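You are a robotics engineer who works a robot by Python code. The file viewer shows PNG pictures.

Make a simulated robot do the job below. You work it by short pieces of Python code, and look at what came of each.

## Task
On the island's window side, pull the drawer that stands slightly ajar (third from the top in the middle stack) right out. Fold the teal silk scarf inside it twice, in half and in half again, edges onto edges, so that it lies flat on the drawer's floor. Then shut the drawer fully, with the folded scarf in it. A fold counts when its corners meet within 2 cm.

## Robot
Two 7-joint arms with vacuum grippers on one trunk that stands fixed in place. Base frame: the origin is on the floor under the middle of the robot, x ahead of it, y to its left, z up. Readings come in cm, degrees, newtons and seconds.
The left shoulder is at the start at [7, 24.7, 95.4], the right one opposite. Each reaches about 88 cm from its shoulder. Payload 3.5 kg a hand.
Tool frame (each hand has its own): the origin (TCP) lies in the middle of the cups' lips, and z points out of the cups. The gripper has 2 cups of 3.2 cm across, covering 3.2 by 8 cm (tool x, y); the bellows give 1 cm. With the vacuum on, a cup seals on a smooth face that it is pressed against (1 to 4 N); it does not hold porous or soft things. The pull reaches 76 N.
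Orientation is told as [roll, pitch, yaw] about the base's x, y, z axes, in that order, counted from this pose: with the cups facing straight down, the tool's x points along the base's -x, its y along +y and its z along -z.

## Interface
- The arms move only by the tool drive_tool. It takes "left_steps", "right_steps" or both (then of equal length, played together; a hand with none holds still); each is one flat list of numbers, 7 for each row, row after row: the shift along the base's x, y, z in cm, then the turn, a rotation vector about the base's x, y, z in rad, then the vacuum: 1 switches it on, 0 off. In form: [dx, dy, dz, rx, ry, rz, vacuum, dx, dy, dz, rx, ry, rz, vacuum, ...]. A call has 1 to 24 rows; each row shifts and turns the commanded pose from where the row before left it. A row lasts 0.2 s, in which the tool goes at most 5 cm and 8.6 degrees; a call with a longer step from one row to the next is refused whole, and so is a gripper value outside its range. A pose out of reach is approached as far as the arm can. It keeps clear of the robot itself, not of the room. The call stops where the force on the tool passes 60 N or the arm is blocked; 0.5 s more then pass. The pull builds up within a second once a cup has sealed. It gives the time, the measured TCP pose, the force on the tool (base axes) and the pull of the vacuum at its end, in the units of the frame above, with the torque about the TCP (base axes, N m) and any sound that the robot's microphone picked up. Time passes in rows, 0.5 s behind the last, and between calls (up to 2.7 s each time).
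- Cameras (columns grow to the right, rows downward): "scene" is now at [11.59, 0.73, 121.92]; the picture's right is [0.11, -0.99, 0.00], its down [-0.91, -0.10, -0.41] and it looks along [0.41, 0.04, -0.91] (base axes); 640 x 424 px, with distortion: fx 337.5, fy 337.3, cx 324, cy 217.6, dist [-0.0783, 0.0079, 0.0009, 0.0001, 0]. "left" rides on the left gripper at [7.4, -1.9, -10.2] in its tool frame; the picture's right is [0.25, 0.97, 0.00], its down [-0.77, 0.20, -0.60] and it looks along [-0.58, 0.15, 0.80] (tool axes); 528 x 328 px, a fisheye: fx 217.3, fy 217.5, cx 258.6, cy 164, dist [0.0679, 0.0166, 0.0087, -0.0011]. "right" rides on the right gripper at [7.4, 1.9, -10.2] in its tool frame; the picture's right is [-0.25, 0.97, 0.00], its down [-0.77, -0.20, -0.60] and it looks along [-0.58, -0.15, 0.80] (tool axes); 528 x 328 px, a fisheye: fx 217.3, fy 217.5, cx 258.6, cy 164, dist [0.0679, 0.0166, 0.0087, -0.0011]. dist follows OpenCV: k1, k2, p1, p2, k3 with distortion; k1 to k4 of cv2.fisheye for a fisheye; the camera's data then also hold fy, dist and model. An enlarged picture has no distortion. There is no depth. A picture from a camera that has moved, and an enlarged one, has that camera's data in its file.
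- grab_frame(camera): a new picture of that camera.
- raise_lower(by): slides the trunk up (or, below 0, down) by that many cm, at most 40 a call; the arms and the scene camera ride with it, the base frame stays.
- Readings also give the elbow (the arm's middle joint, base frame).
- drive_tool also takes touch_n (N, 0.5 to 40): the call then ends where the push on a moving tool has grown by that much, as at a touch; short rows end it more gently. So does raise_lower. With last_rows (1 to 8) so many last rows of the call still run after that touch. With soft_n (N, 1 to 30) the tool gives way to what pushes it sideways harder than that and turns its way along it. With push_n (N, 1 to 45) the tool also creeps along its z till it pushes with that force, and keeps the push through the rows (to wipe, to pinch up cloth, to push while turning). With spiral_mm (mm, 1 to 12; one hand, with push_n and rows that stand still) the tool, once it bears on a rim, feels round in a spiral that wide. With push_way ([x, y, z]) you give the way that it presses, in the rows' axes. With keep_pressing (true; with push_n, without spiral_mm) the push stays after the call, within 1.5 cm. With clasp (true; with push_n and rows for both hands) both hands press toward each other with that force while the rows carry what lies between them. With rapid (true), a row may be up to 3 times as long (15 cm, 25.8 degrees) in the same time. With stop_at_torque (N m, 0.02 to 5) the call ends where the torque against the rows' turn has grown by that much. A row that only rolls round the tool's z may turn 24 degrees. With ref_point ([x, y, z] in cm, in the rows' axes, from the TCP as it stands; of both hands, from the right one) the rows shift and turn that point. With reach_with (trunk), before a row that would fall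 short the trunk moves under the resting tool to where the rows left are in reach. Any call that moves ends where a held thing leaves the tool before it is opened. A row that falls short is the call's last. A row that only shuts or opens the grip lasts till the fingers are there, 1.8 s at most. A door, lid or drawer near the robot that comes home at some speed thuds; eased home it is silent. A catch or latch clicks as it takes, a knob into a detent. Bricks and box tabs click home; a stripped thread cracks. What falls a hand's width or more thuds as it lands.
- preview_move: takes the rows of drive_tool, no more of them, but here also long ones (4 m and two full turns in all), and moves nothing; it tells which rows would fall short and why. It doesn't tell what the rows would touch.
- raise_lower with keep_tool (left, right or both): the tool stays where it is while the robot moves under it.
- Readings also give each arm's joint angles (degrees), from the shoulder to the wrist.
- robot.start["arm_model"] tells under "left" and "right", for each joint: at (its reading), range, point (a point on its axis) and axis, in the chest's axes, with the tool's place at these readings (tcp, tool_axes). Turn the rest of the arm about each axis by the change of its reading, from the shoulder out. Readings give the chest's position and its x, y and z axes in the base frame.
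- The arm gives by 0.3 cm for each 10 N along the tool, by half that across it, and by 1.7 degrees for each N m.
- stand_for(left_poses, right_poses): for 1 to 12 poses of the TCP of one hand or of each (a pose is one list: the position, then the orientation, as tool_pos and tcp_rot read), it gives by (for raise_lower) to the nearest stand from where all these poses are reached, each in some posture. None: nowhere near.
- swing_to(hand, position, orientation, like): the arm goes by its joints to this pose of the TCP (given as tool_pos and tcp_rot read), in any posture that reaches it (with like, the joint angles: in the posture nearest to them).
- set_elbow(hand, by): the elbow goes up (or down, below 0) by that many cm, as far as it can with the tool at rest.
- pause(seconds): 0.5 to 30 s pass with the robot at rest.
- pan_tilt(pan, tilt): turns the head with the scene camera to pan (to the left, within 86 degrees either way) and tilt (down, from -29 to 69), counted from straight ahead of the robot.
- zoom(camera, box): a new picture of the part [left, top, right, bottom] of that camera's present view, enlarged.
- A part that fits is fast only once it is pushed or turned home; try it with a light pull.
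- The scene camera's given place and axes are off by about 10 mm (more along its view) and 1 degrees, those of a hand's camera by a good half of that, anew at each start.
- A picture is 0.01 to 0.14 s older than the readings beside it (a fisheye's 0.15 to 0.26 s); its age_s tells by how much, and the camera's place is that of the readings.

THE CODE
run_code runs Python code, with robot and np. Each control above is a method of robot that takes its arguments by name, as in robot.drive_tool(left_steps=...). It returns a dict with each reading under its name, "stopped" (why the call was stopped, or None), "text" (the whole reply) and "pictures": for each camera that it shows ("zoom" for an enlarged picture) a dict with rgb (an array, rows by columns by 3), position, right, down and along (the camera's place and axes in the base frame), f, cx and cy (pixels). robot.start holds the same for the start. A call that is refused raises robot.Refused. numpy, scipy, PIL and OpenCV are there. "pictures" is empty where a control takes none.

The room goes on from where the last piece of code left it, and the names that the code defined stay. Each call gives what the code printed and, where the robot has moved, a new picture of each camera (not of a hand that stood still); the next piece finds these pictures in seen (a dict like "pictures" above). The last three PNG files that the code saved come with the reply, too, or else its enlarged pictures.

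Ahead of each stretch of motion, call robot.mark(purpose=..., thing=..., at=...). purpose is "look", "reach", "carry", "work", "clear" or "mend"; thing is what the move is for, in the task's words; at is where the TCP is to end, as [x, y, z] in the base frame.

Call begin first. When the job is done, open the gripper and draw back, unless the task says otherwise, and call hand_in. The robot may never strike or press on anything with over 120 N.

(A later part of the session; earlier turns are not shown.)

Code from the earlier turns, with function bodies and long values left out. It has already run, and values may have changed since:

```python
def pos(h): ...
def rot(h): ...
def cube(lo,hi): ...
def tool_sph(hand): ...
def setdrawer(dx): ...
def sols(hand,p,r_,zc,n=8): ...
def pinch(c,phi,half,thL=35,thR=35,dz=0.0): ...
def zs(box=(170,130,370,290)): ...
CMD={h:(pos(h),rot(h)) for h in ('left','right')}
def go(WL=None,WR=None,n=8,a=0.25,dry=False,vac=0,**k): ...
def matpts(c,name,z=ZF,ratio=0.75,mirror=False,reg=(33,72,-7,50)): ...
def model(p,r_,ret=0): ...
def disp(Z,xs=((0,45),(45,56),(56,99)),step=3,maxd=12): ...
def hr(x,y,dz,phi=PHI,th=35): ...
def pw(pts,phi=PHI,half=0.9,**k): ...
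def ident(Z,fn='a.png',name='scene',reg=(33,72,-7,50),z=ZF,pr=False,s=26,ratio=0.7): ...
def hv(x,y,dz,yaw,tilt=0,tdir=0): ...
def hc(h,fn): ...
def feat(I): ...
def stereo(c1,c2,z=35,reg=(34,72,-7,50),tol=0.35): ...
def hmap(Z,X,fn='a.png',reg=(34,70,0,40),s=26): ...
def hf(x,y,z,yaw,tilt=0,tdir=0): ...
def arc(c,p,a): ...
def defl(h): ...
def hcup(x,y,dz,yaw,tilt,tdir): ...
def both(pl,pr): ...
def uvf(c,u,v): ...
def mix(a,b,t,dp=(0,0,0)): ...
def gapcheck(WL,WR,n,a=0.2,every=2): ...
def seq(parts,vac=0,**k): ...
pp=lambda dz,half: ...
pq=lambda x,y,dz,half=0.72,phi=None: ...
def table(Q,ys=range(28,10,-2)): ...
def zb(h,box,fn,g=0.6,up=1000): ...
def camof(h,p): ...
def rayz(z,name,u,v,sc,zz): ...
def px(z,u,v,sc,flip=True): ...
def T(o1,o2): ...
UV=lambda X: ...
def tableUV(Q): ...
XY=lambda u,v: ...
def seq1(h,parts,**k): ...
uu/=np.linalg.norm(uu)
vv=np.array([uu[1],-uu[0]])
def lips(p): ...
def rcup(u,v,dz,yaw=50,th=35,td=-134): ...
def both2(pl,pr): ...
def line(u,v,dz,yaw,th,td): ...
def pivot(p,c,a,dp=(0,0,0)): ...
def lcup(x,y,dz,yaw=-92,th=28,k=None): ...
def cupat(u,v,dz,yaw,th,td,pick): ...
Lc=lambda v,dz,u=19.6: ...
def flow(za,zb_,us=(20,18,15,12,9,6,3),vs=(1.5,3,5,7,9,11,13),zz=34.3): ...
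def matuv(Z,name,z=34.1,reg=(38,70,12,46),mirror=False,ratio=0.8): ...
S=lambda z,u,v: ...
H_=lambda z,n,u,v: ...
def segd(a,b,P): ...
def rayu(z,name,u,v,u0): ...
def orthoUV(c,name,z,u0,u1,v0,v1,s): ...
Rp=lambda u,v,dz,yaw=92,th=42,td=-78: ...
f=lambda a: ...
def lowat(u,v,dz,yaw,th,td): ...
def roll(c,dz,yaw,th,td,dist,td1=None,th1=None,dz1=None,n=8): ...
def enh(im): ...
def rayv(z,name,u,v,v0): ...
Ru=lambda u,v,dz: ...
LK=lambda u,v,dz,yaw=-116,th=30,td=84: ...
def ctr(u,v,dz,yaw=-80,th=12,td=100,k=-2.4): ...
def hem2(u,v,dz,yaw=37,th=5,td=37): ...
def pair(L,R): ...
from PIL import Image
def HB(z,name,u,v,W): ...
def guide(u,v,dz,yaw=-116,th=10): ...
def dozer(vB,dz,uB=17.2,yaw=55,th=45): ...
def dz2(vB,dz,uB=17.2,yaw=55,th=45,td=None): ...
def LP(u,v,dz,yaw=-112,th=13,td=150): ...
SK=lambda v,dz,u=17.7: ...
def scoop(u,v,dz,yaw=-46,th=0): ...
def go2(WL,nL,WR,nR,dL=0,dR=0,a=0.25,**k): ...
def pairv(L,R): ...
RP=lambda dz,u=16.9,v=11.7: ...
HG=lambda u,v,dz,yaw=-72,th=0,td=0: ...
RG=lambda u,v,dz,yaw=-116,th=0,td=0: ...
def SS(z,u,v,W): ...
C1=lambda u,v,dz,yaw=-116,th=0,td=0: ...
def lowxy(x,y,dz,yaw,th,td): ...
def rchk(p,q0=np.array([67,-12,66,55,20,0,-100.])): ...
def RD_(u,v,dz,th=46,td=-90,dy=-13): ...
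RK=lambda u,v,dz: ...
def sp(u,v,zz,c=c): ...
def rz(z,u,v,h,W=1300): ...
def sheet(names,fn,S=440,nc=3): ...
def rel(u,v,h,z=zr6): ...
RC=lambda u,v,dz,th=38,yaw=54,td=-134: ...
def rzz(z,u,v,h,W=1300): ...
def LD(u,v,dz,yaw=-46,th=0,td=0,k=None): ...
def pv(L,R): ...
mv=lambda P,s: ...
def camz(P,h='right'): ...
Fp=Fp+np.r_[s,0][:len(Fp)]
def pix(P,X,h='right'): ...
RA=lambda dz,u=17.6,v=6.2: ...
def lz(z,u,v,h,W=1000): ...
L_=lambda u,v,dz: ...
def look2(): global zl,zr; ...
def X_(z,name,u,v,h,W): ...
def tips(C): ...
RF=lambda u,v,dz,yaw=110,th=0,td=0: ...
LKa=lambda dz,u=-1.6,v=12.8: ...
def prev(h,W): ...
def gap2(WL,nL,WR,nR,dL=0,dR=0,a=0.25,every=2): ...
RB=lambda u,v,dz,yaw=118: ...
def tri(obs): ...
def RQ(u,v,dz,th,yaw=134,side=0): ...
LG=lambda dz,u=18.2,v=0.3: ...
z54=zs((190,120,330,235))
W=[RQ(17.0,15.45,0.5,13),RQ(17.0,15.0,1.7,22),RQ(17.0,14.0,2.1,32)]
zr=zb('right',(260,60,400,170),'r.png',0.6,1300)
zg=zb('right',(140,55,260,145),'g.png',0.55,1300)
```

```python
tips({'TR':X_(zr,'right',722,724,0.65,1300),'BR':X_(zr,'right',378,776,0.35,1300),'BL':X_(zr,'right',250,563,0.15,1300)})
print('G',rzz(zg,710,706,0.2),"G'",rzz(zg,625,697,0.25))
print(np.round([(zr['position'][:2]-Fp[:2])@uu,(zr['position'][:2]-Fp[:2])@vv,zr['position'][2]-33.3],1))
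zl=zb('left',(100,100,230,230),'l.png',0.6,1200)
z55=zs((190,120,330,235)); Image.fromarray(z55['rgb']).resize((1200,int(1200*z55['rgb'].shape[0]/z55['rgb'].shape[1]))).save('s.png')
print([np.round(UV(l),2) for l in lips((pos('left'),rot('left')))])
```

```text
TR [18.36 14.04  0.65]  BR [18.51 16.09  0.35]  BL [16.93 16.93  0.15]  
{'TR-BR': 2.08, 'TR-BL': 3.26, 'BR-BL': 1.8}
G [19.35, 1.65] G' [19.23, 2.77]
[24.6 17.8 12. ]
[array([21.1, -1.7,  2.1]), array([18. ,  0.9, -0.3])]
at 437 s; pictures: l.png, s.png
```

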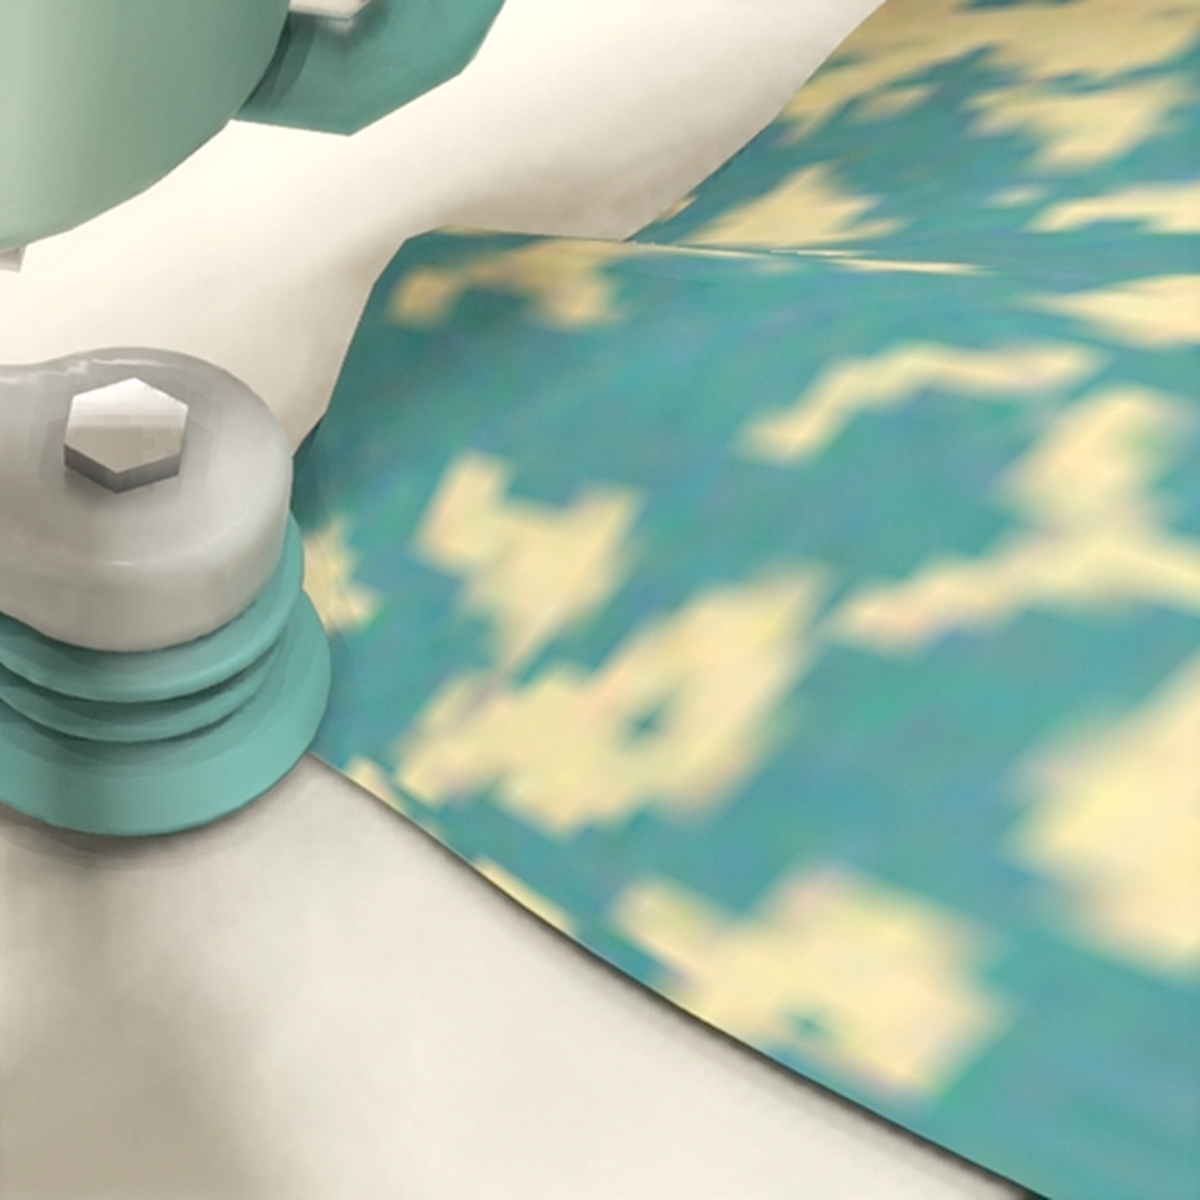

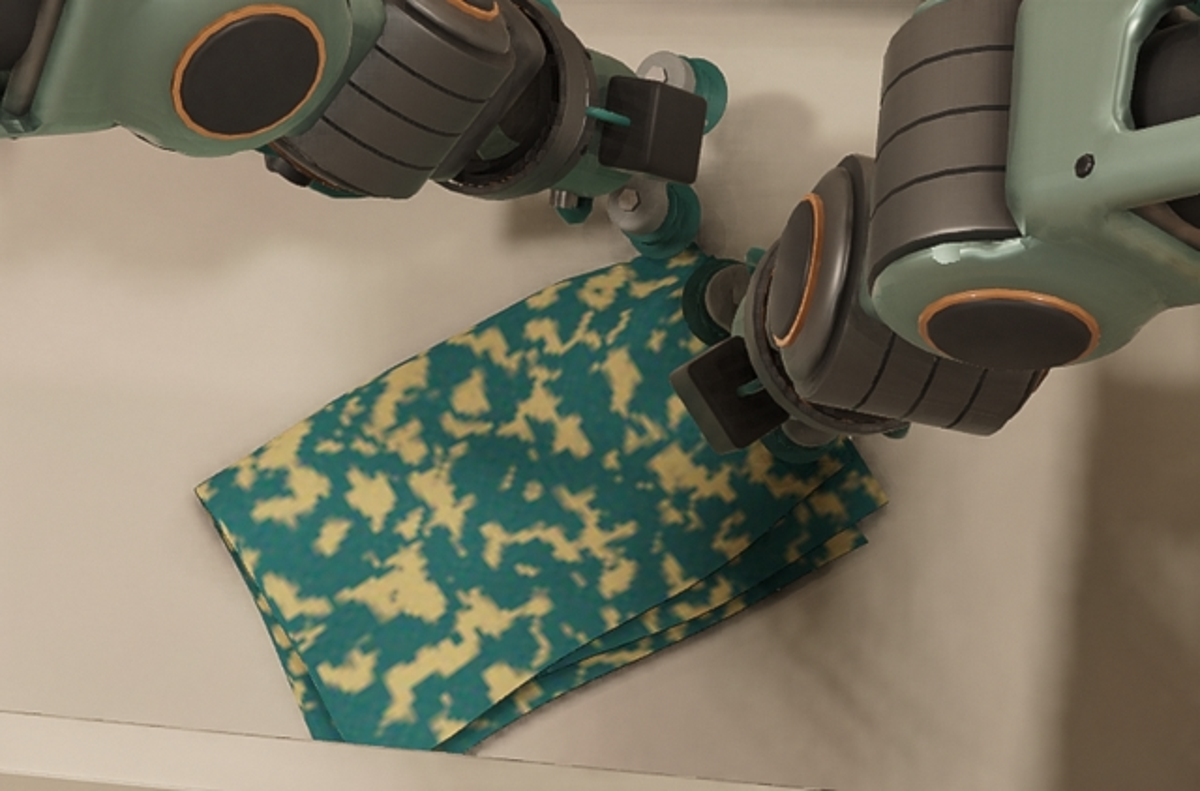

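```python
L=CMD['left']
for th,yaw in ((32,134),(25,134),(18,134),(25,145),(18,150),(25,120)):
    for (u,v) in ((17.4,13.2),(16.6,15.4)):
        R=RQ(u,v,0.2,th,yaw); print(th,yaw,u,v,end=' '); pair(L,R)
print('TR hem',[rzz(zr,x,y,h) for x,y,h in ((722,724,0.65),(700,530,0.7),(675,390,0.8),(635,220,0.9),(612,20,1.0))])
print('TR side',[rzz(zr,x,y,h) for x,y,h in ((900,720,0.8),(1100,717,0.9),(1290,720,0.9))])
```

```text
32 134 17.4 13.2 gap 3.5 (11, 1) L (5.5, 'h2', 14) [  80.   33.   58.   78.   17.    8. -145.] 0.0 R (8.4, 'wallR', 9) [  86.  -14.   45.   71.   24.   14. -134.] 0.0
32 134 16.6 15.4 gap 5.4 (11, 1) L (5.5, 'h2', 14) [  80.   33.   58.   78.   17.    8. -145.] 0.0 R (6.7, 'front', 16) [  87.  -12.   45.   78.   25.   18. -133.] 0.0
25 134 17.4 13.2 gap 3.5 (11, 1) L (5.5, 'h2', 14) [  80.   33.   58.   78.   17.    8. -145.] 0.0 R (9.3, 'wallR', 9) [  86.  -17.   45.   65.   30.    5. -134.] 0.0
25 134 16.6 15.4 gap 5.3 (11, 1) L (5.5, 'h2', 14) [  80.   33.   58.   78.   17.    8. -145.] 0.0 R (8.3, 'front', 16) [  87.  -15.   46.   72.   31.    9. -132.] 0.0
18 134 17.4 13.2 gap 2.5 (11, 12) L (5.5, 'h2', 14) [  80.   33.   58.   78.   17.    8. -145.] 0.0 R (9.8, 'cab', 9) [  85.  -21.   44.   56.   35.   -6. -135.] 0.0
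18 134 16.6 15.4 gap 4.9 (11, 12) L (5.5, 'h2', 14) [  80.   33.   58.   78.   17.    8. -145.] 0.0 R (9.3, 'wallR', 9) [  86.  -19.   45.   64.   36.   -1. -132.] 0.0
25 145 17.4 13.2 gap 3.8 (11, 1) L (5.5, 'h2', 14) [  80.   33.   58.   78.   17.    8. -145.] 0.0 R (9.6, 'cab', 9) [  87.  -17.   42.   65.   25.   -0. -143.] 0.0
25 145 16.6 15.4 gap 5.6 (11, 1) L (5.5, 'h2', 14) [  80.   33.   58.   78.   17.    8. -145.] 0.0 R (8.9, 'front', 16) [  88.  -15.   43.   72.   25.    4. -141.] 0.0
18 150 17.4 13.2 gap 3.0 (11, 12) L (5.5, 'h2', 14) [  80.   33.   58.   78.   17.    8. -145.] 0.0 R (8.5, 'cab', 9) [  86.  -22.   39.   57.   28.  -12. -146.] 0.0
18 150 16.6 15.4 gap 5.4 (11, 12) L (5.5, 'h2', 14) [  80.   33.   58.   78.   17.    8. -145.] 0.0 R (10.2, 'cab', 9) [  88.  -20.   41.   65.   29.   -6. -144.] 0.0
25 120 17.4 13.2 gap 3.6 (11, 1) L (5.5, 'h2', 14) [  80.   33.   58.   78.   17.    8. -145.] 0.0 R (8.7, 'wallR', 9) [  84.  -18.   49.   63.   38.   10. -123.] 0.0
25 120 16.6 15.4 gap 5.3 (11, 1) L (5.5, 'h2', 14) [  80.   33.   58.   78.   17.    8. -145.] 0.0 R (7.7, 'front', 16) [  85.  -16.   49.   70.   39.   14. -120.] 0.0
TR hem [[18.36, 14.04], [16.87, 14.15], [15.72, 14.33], [14.17, 14.63], [12.03, 14.83]]
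TR side [[18.42, 12.82], [18.48, 11.26], [18.54, 9.53]]
at 437 s; pictures: none, as the robot has not moved
```

```python
W=[RQ(17.2,13.35,1.0,29),RQ(17.2,13.35,0.15,28)]
robot.mark(purpose='work',thing='teal silk scarf',at=list(RQ(16.5,15.3,0.15,28)[0]))
r=go(None,W,n=5)
zr0=zb('right',(260,70,410,180),'r0.png',0.6,1300)
r=go(None,[RQ(16.8,14.4,0.15,28)],n=5)
zr=zb('right',(260,70,410,180),'r.png',0.6,1300)
zg=zb('right',(110,70,240,165),'g.png',0.55,1300)
print([np.round(UV(l),2) for l in lips((pos('right'),rot('right')))])
```

```text
t 438.4 stopped None chest [0.01, 0.04, 80.64] []
  right [54.75, 14.92, 35.31] [-28.1, -0.2, 134.0] F [1.1, 0.7, -0.2] T [-0.03, 0.0, 0.04] pull 0.0 q [85.6, -16.0, 44.6, 67.8, 27.1, 9.2, -133.6] el [40.64, -12.5, 75.83]
t 439.7 stopped None chest [0.01, 0.03, 80.65] []
  right [53.61, 14.25, 35.28] [-28.1, -0.2, 134.0] F [1.2, 0.4, 1.5] T [-0.01, 0.02, -0.01] pull 0.0 q [85.8, -14.5, 45.6, 71.4, 27.8, 11.8, -133.5] el [40.89, -13.65, 76.04]
[array([16.8, 14.6,  0.1]), array([16.8, 10.4,  2.4])]
at 440 s; pictures: scene, right, r0.png, r.png, g.png
```

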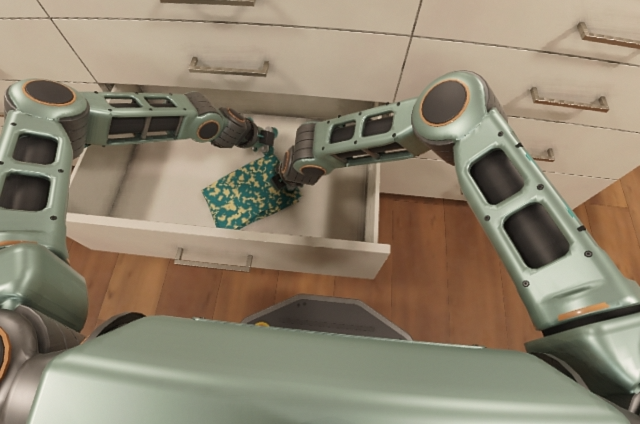

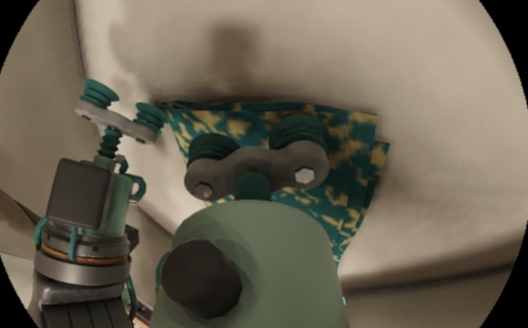

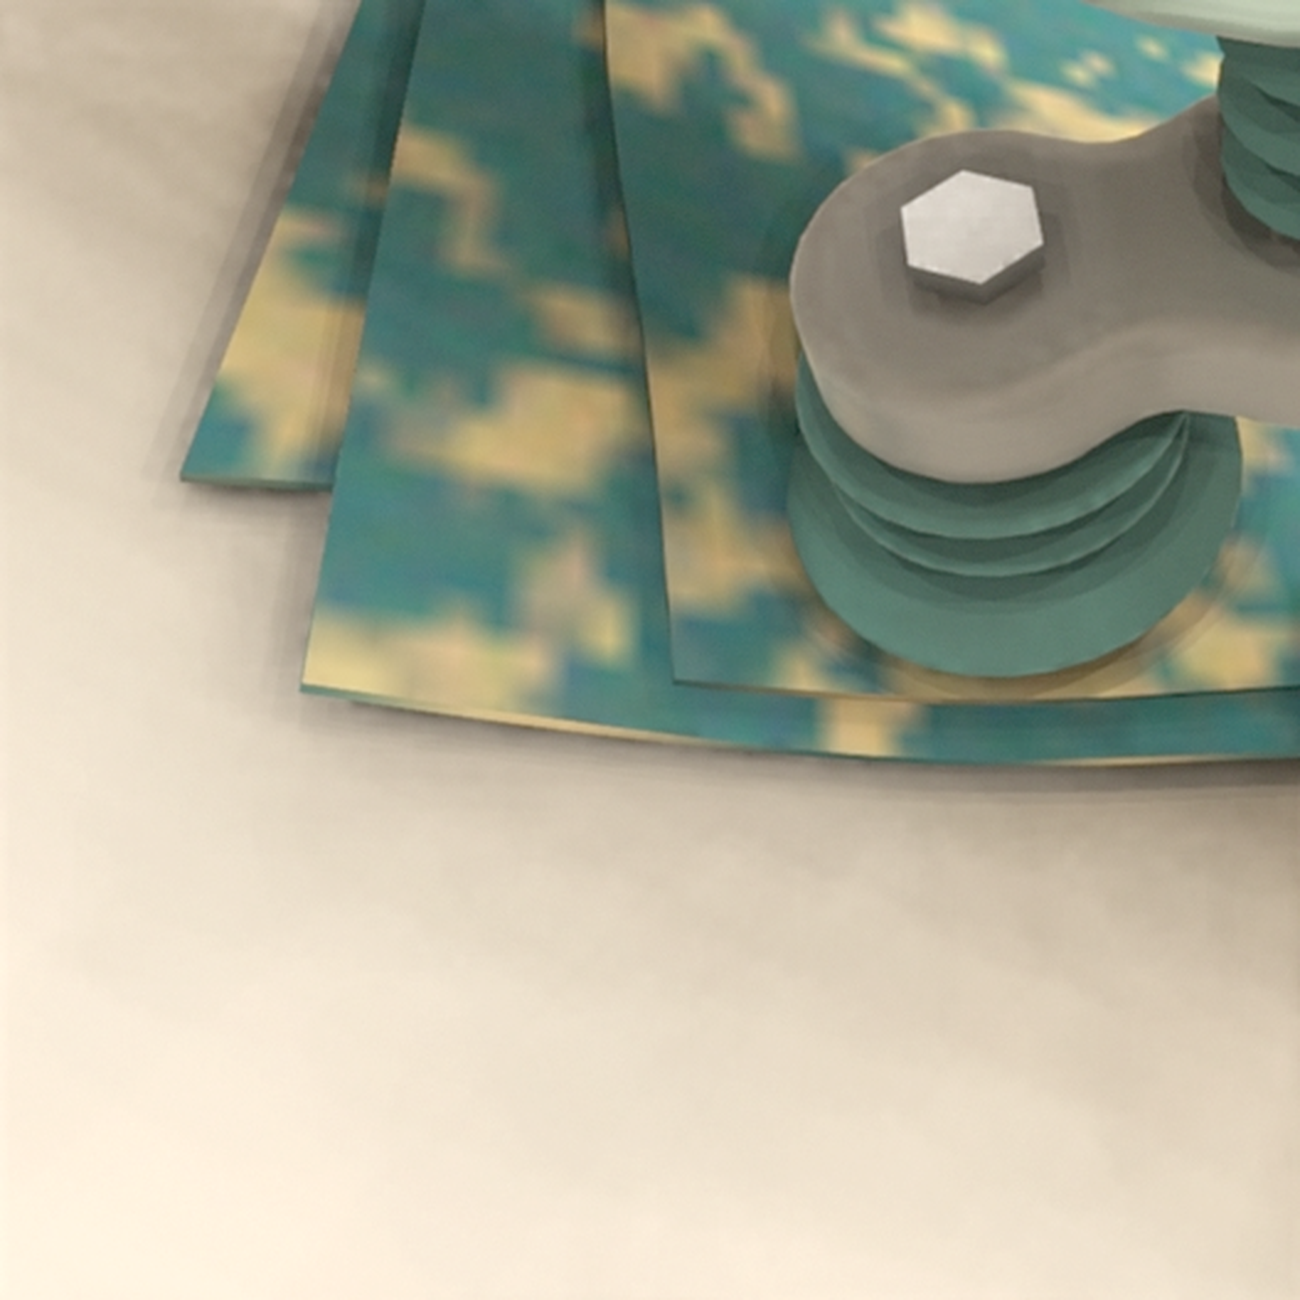

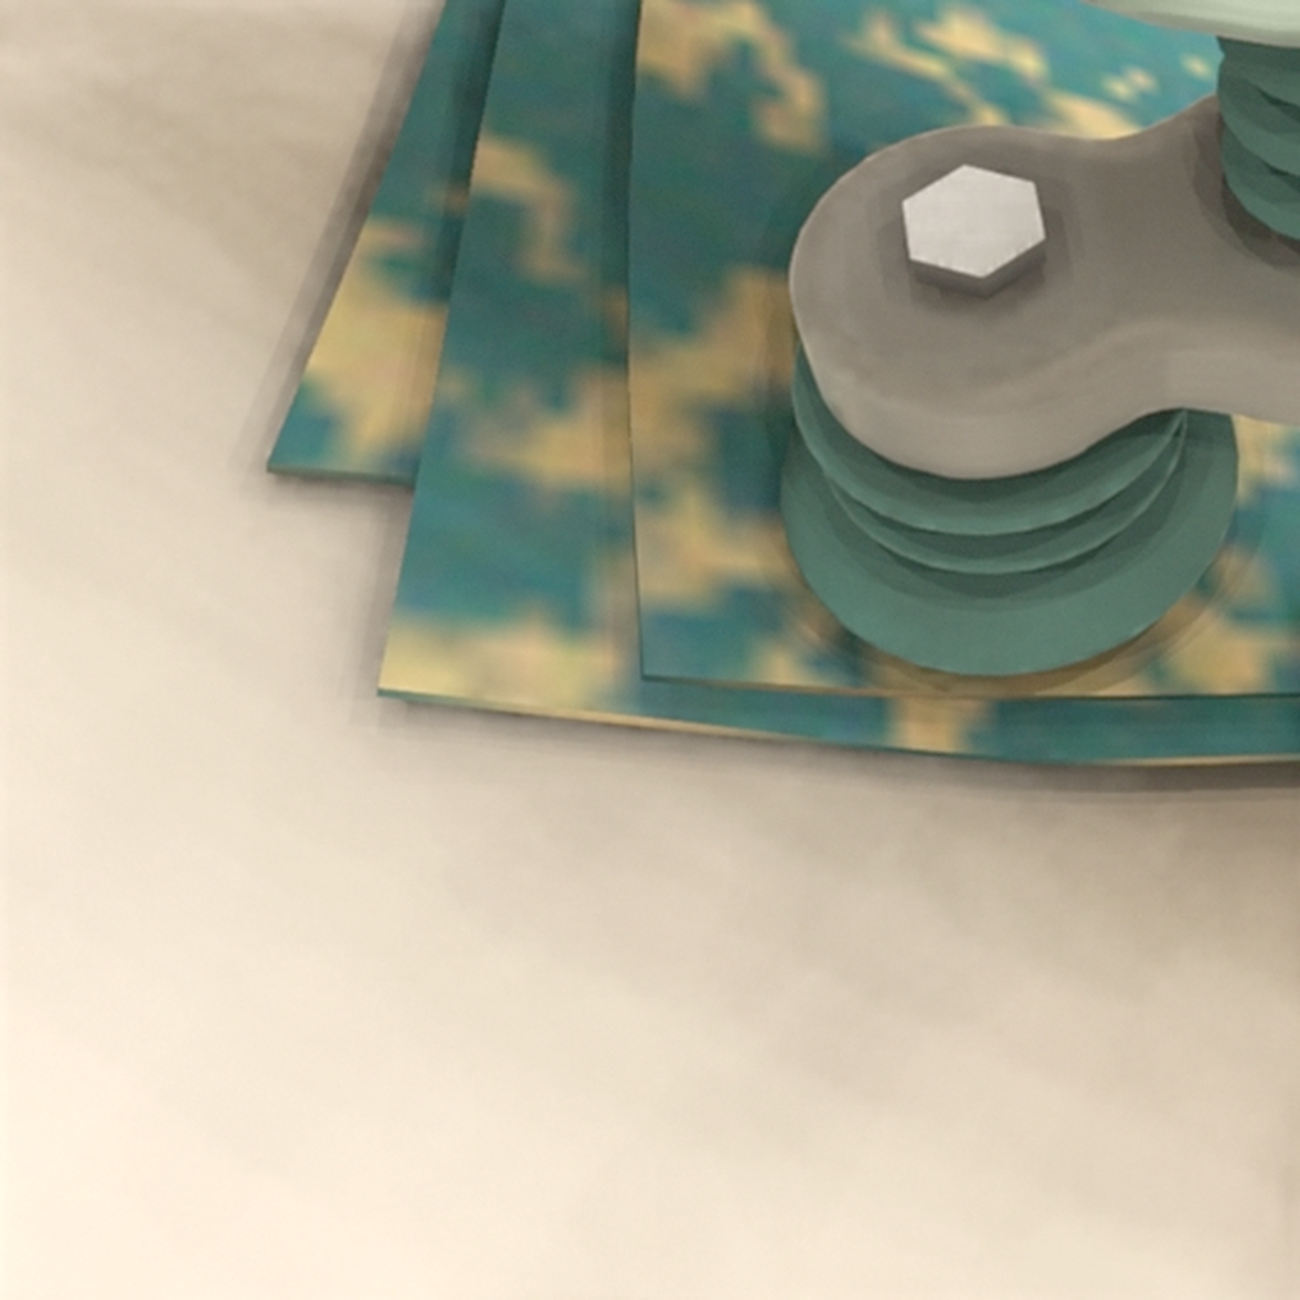

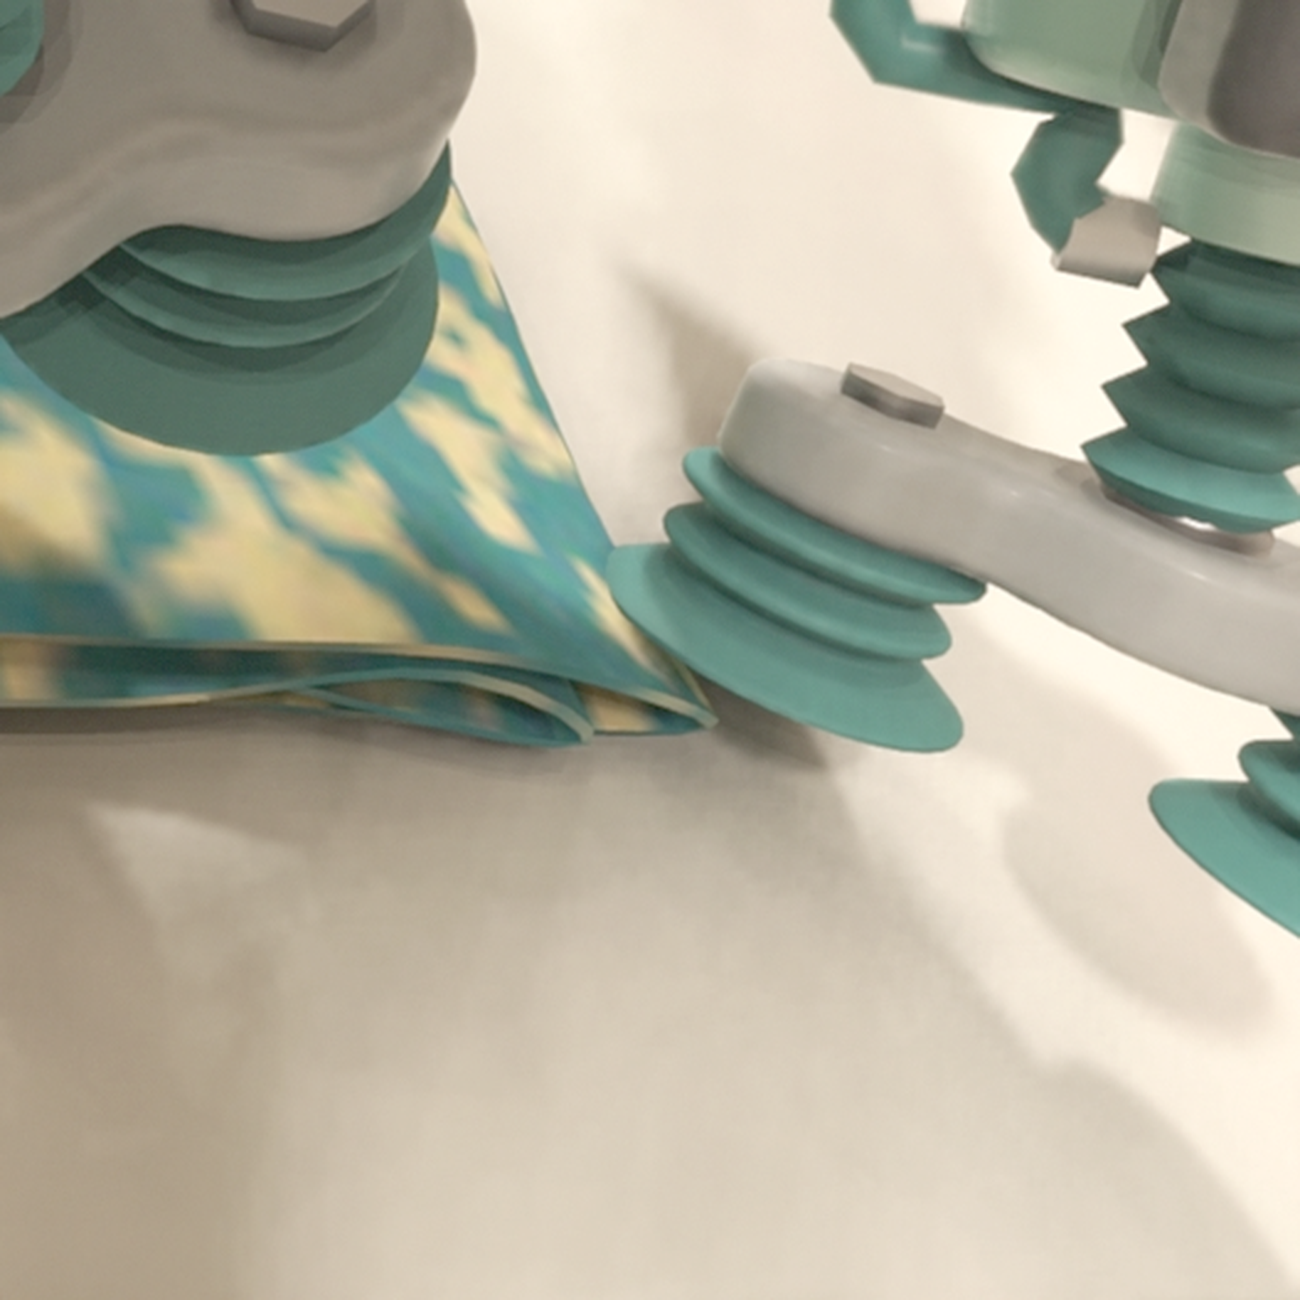

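```python
tips({'TR':X_(zr0,'right',675,682,0.45,1300),'BR':X_(zr0,'right',302,688,0.4,1300),'BL':X_(zr0,'right',181,476,0.15,1300)})
tips({'TR':X_(zr,'right',642,677,0.45,1300),'BR':X_(zr,'right',378,693,0.4,1300),'BL':X_(zr,'right',268,468,0.15,1300)})
print('G',rzz(zg,716,722,0.25),"G'",rzz(zg,592,737,0.25))
zl=zb('left',(100,100,230,230),'l.png',0.6,1200)
z56=zs((190,120,330,235)); Image.fromarray(z56['rgb']).resize((1200,int(1200*z56['rgb'].shape[0]/z56['rgb'].shape[1]))).save('s.png')
```

```text
TR [18.46 14.42  0.45]  BR [18.44 16.4   0.4 ]  BL [16.88 17.2   0.15]  
{'TR-BR': 1.98, 'TR-BL': 3.21, 'BR-BL': 1.77}
TR [18.15 15.76  0.45]  BR [18.22 17.2   0.4 ]  BL [16.51 17.95  0.15]  
{'TR-BR': 1.44, 'TR-BL': 2.76, 'BR-BL': 1.89}
G [19.3, 1.68] G' [19.36, 3.5]
at 440 s; pictures: l.png, s.png
```

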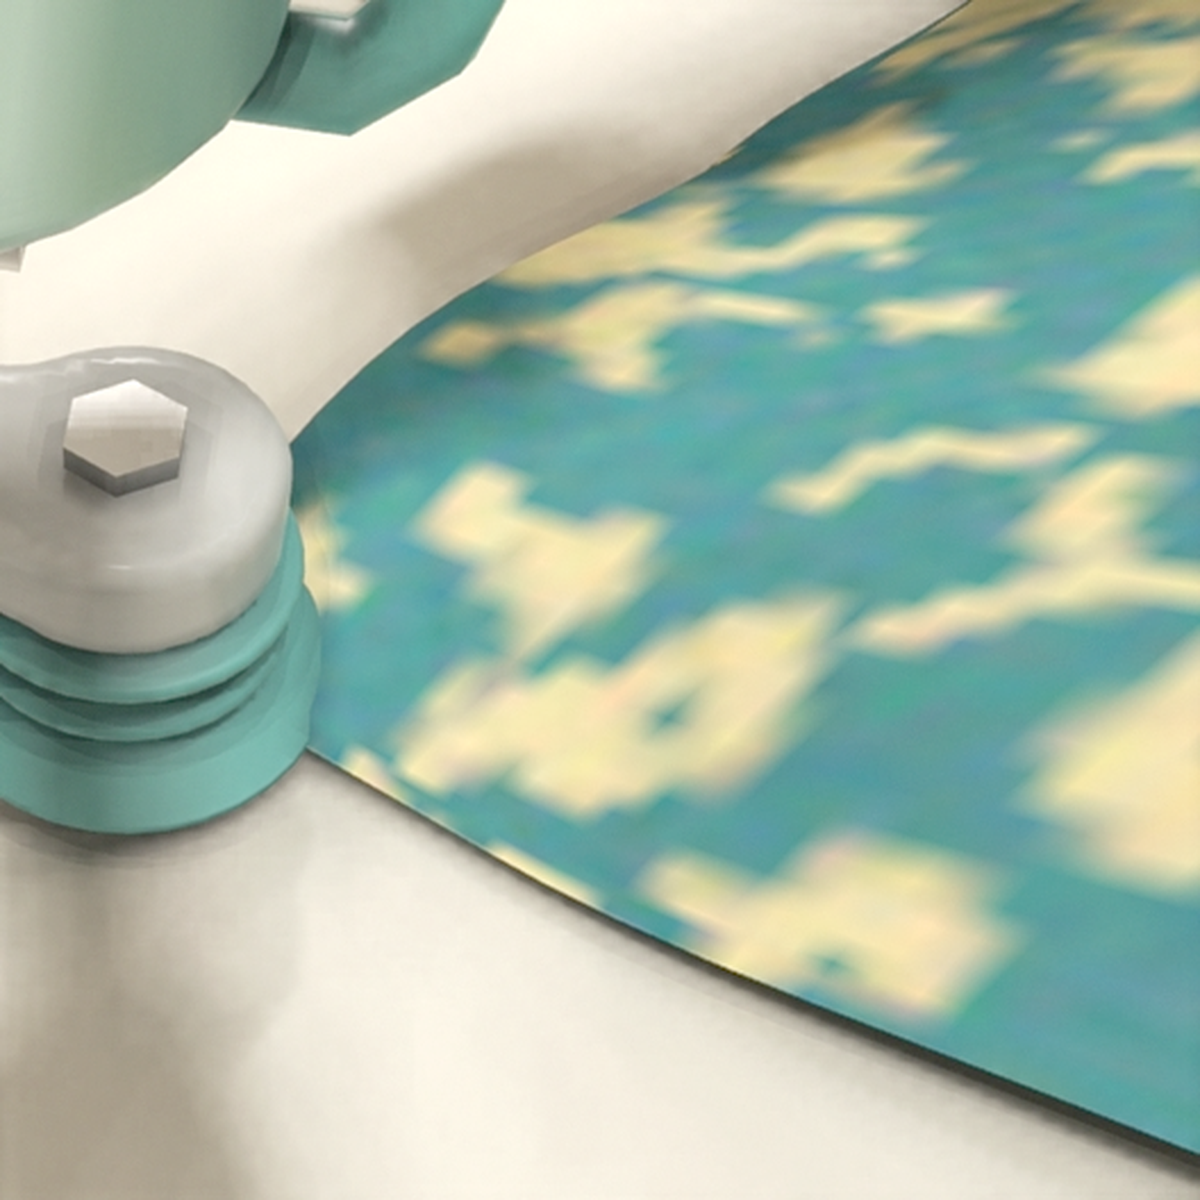

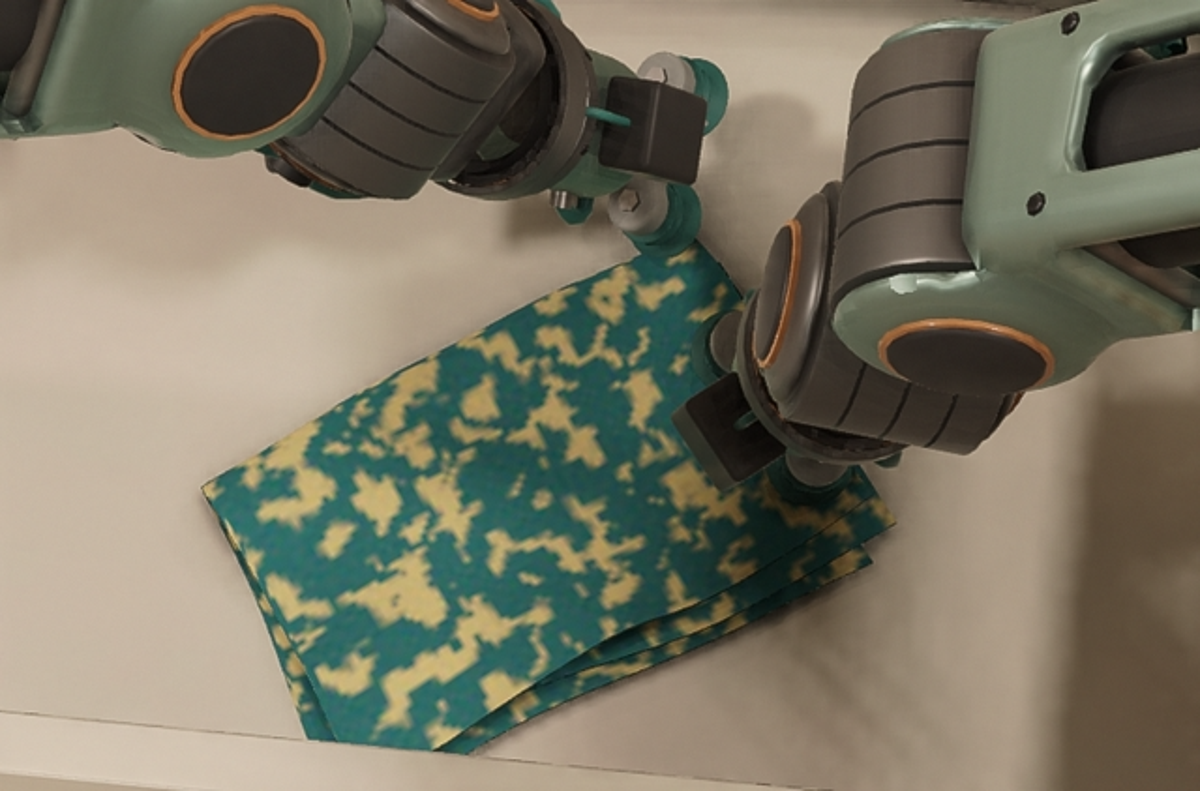

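```python
W=[RQ(16.8,14.2,-0.35,28),RQ(17.0,12.95,-0.35,28)]
gapcheck([CMD['left']],W,7,every=7)
robot.mark(purpose='mend',thing='teal silk scarf',at=list(W[-1][0]))
r=go(None,W,n=7)
zr=zb('right',(260,70,410,180),'r.png',0.6,1300)
zg=zb('right',(110,70,240,165),'g.png',0.55,1300)
print([np.round(UV(l),2) for l in lips((pos('right'),rot('right')))])
```

```text
7 [65.  19.6 35.3] [54.9 15.3 34.9] gap 3.8 (5.5, 'h2', 14) (9.3, 'front', 15) err 0.0 0.0
every row is in reach
t 441.4 stopped None chest [0.01, 0.04, 80.65] []
  right [54.85, 15.29, 34.84] [-28.1, -0.2, 134.0] F [0.1, -0.5, 0.3] T [-0.01, 0.03, 0.0] pull 0.0 q [84.4, -16.5, 44.8, 65.9, 27.4, 8.8, -134.5] el [40.16, -12.4, 75.24]
[array([16.9, 13. , -0.3]), array([16.9,  8.8,  1.9])]
at 442 s; pictures: scene, right, r.png, g.png
```

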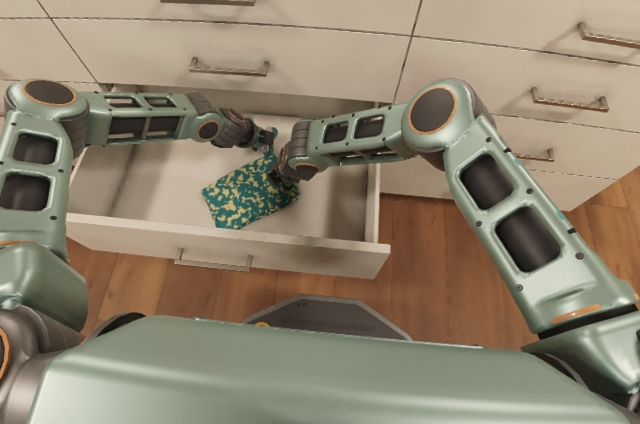

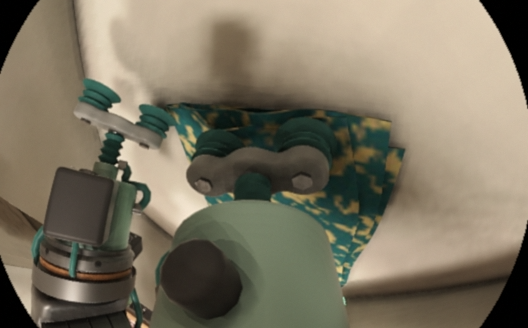

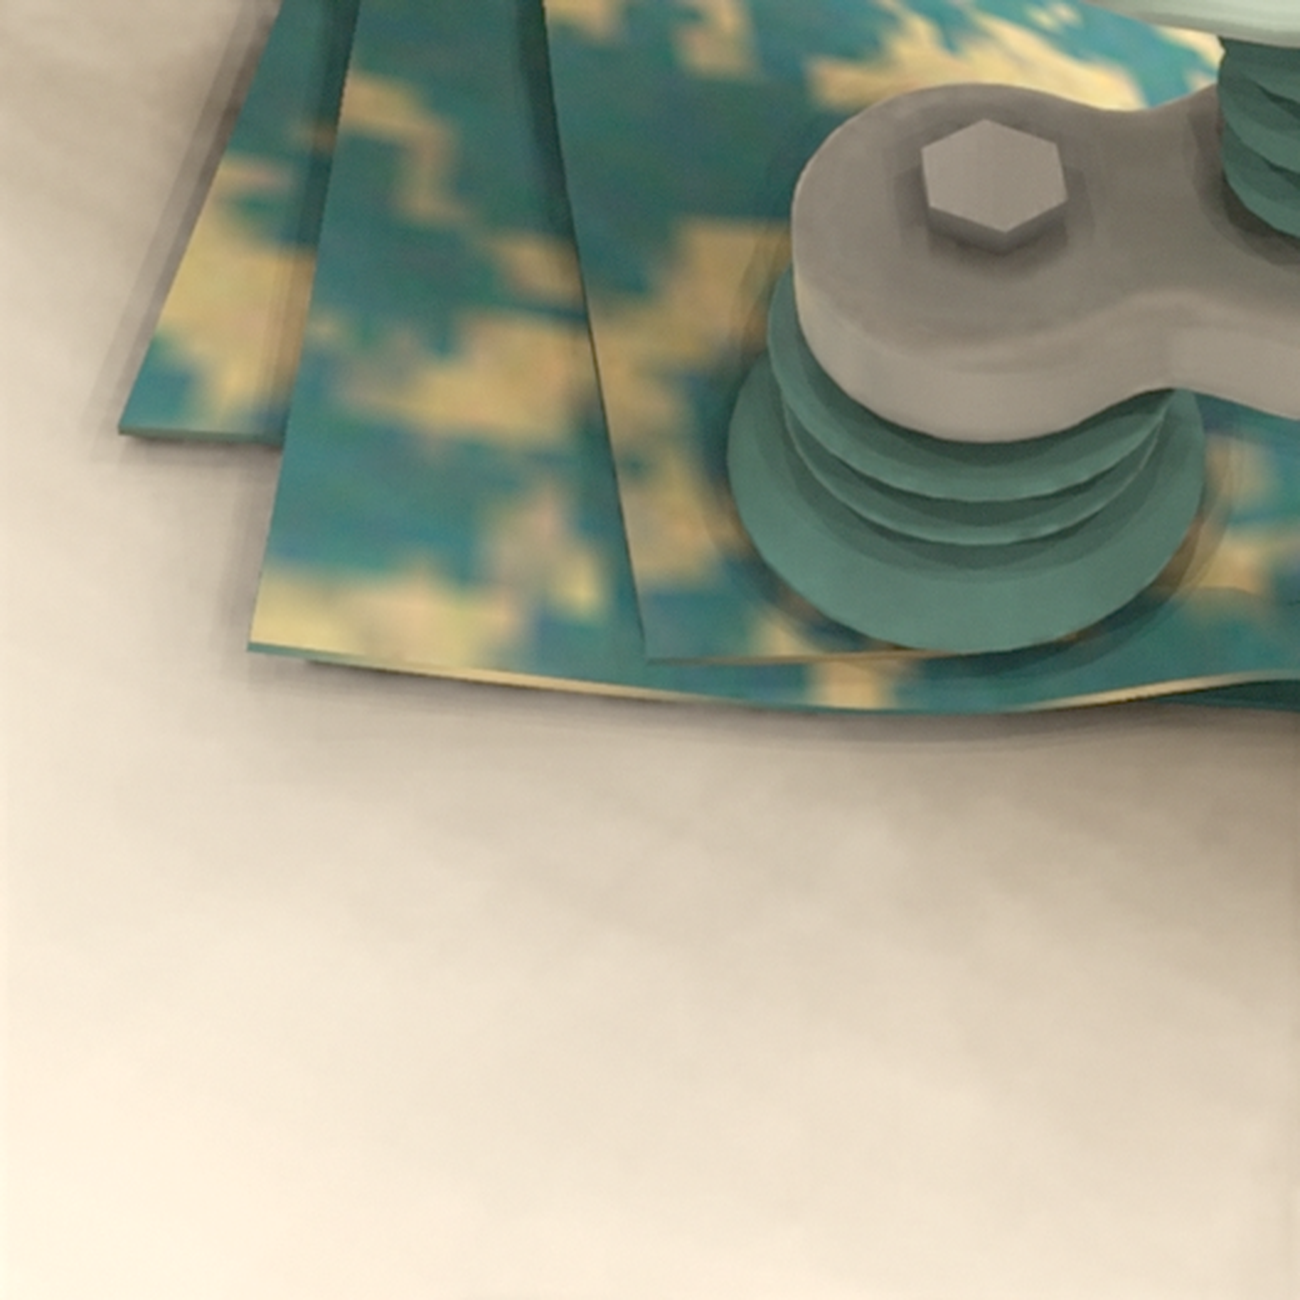

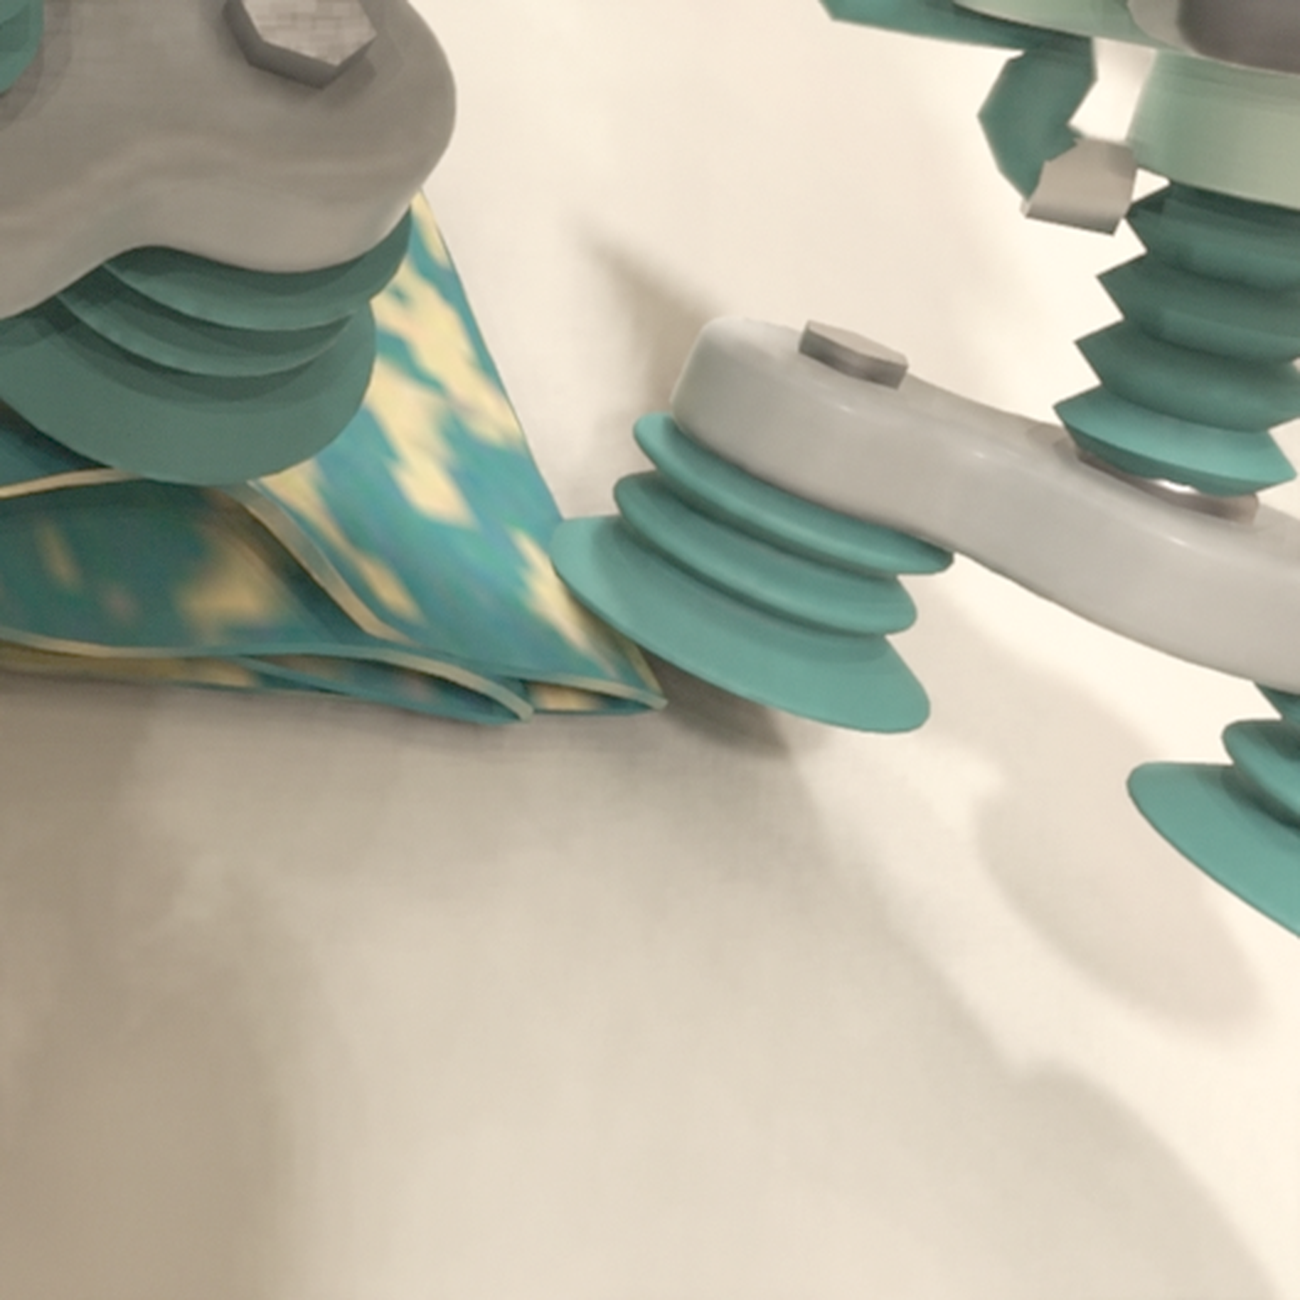

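```python
tips({'TR':X_(zr,'right',648,660,0.45,1300),'BR':X_(zr,'right',249,650,0.4,1300),'BL':X_(zr,'right',119,432,0.15,1300)})
print('G',rzz(zg,665,703,0.25),"G'",rzz(zg,532,714,0.25))
zm=zb('right',(180,75,300,165),'m.png',0.5,1300)
```

```text
TR [18.35 14.31  0.45]  BR [18.25 16.35  0.4 ]  BL [16.68 17.19  0.15]  
{'TR-BR': 2.04, 'TR-BL': 3.34, 'BR-BL': 1.8}
G [19.36, 1.5] G' [19.39, 3.27]
at 442 s; pictures: m.png
```

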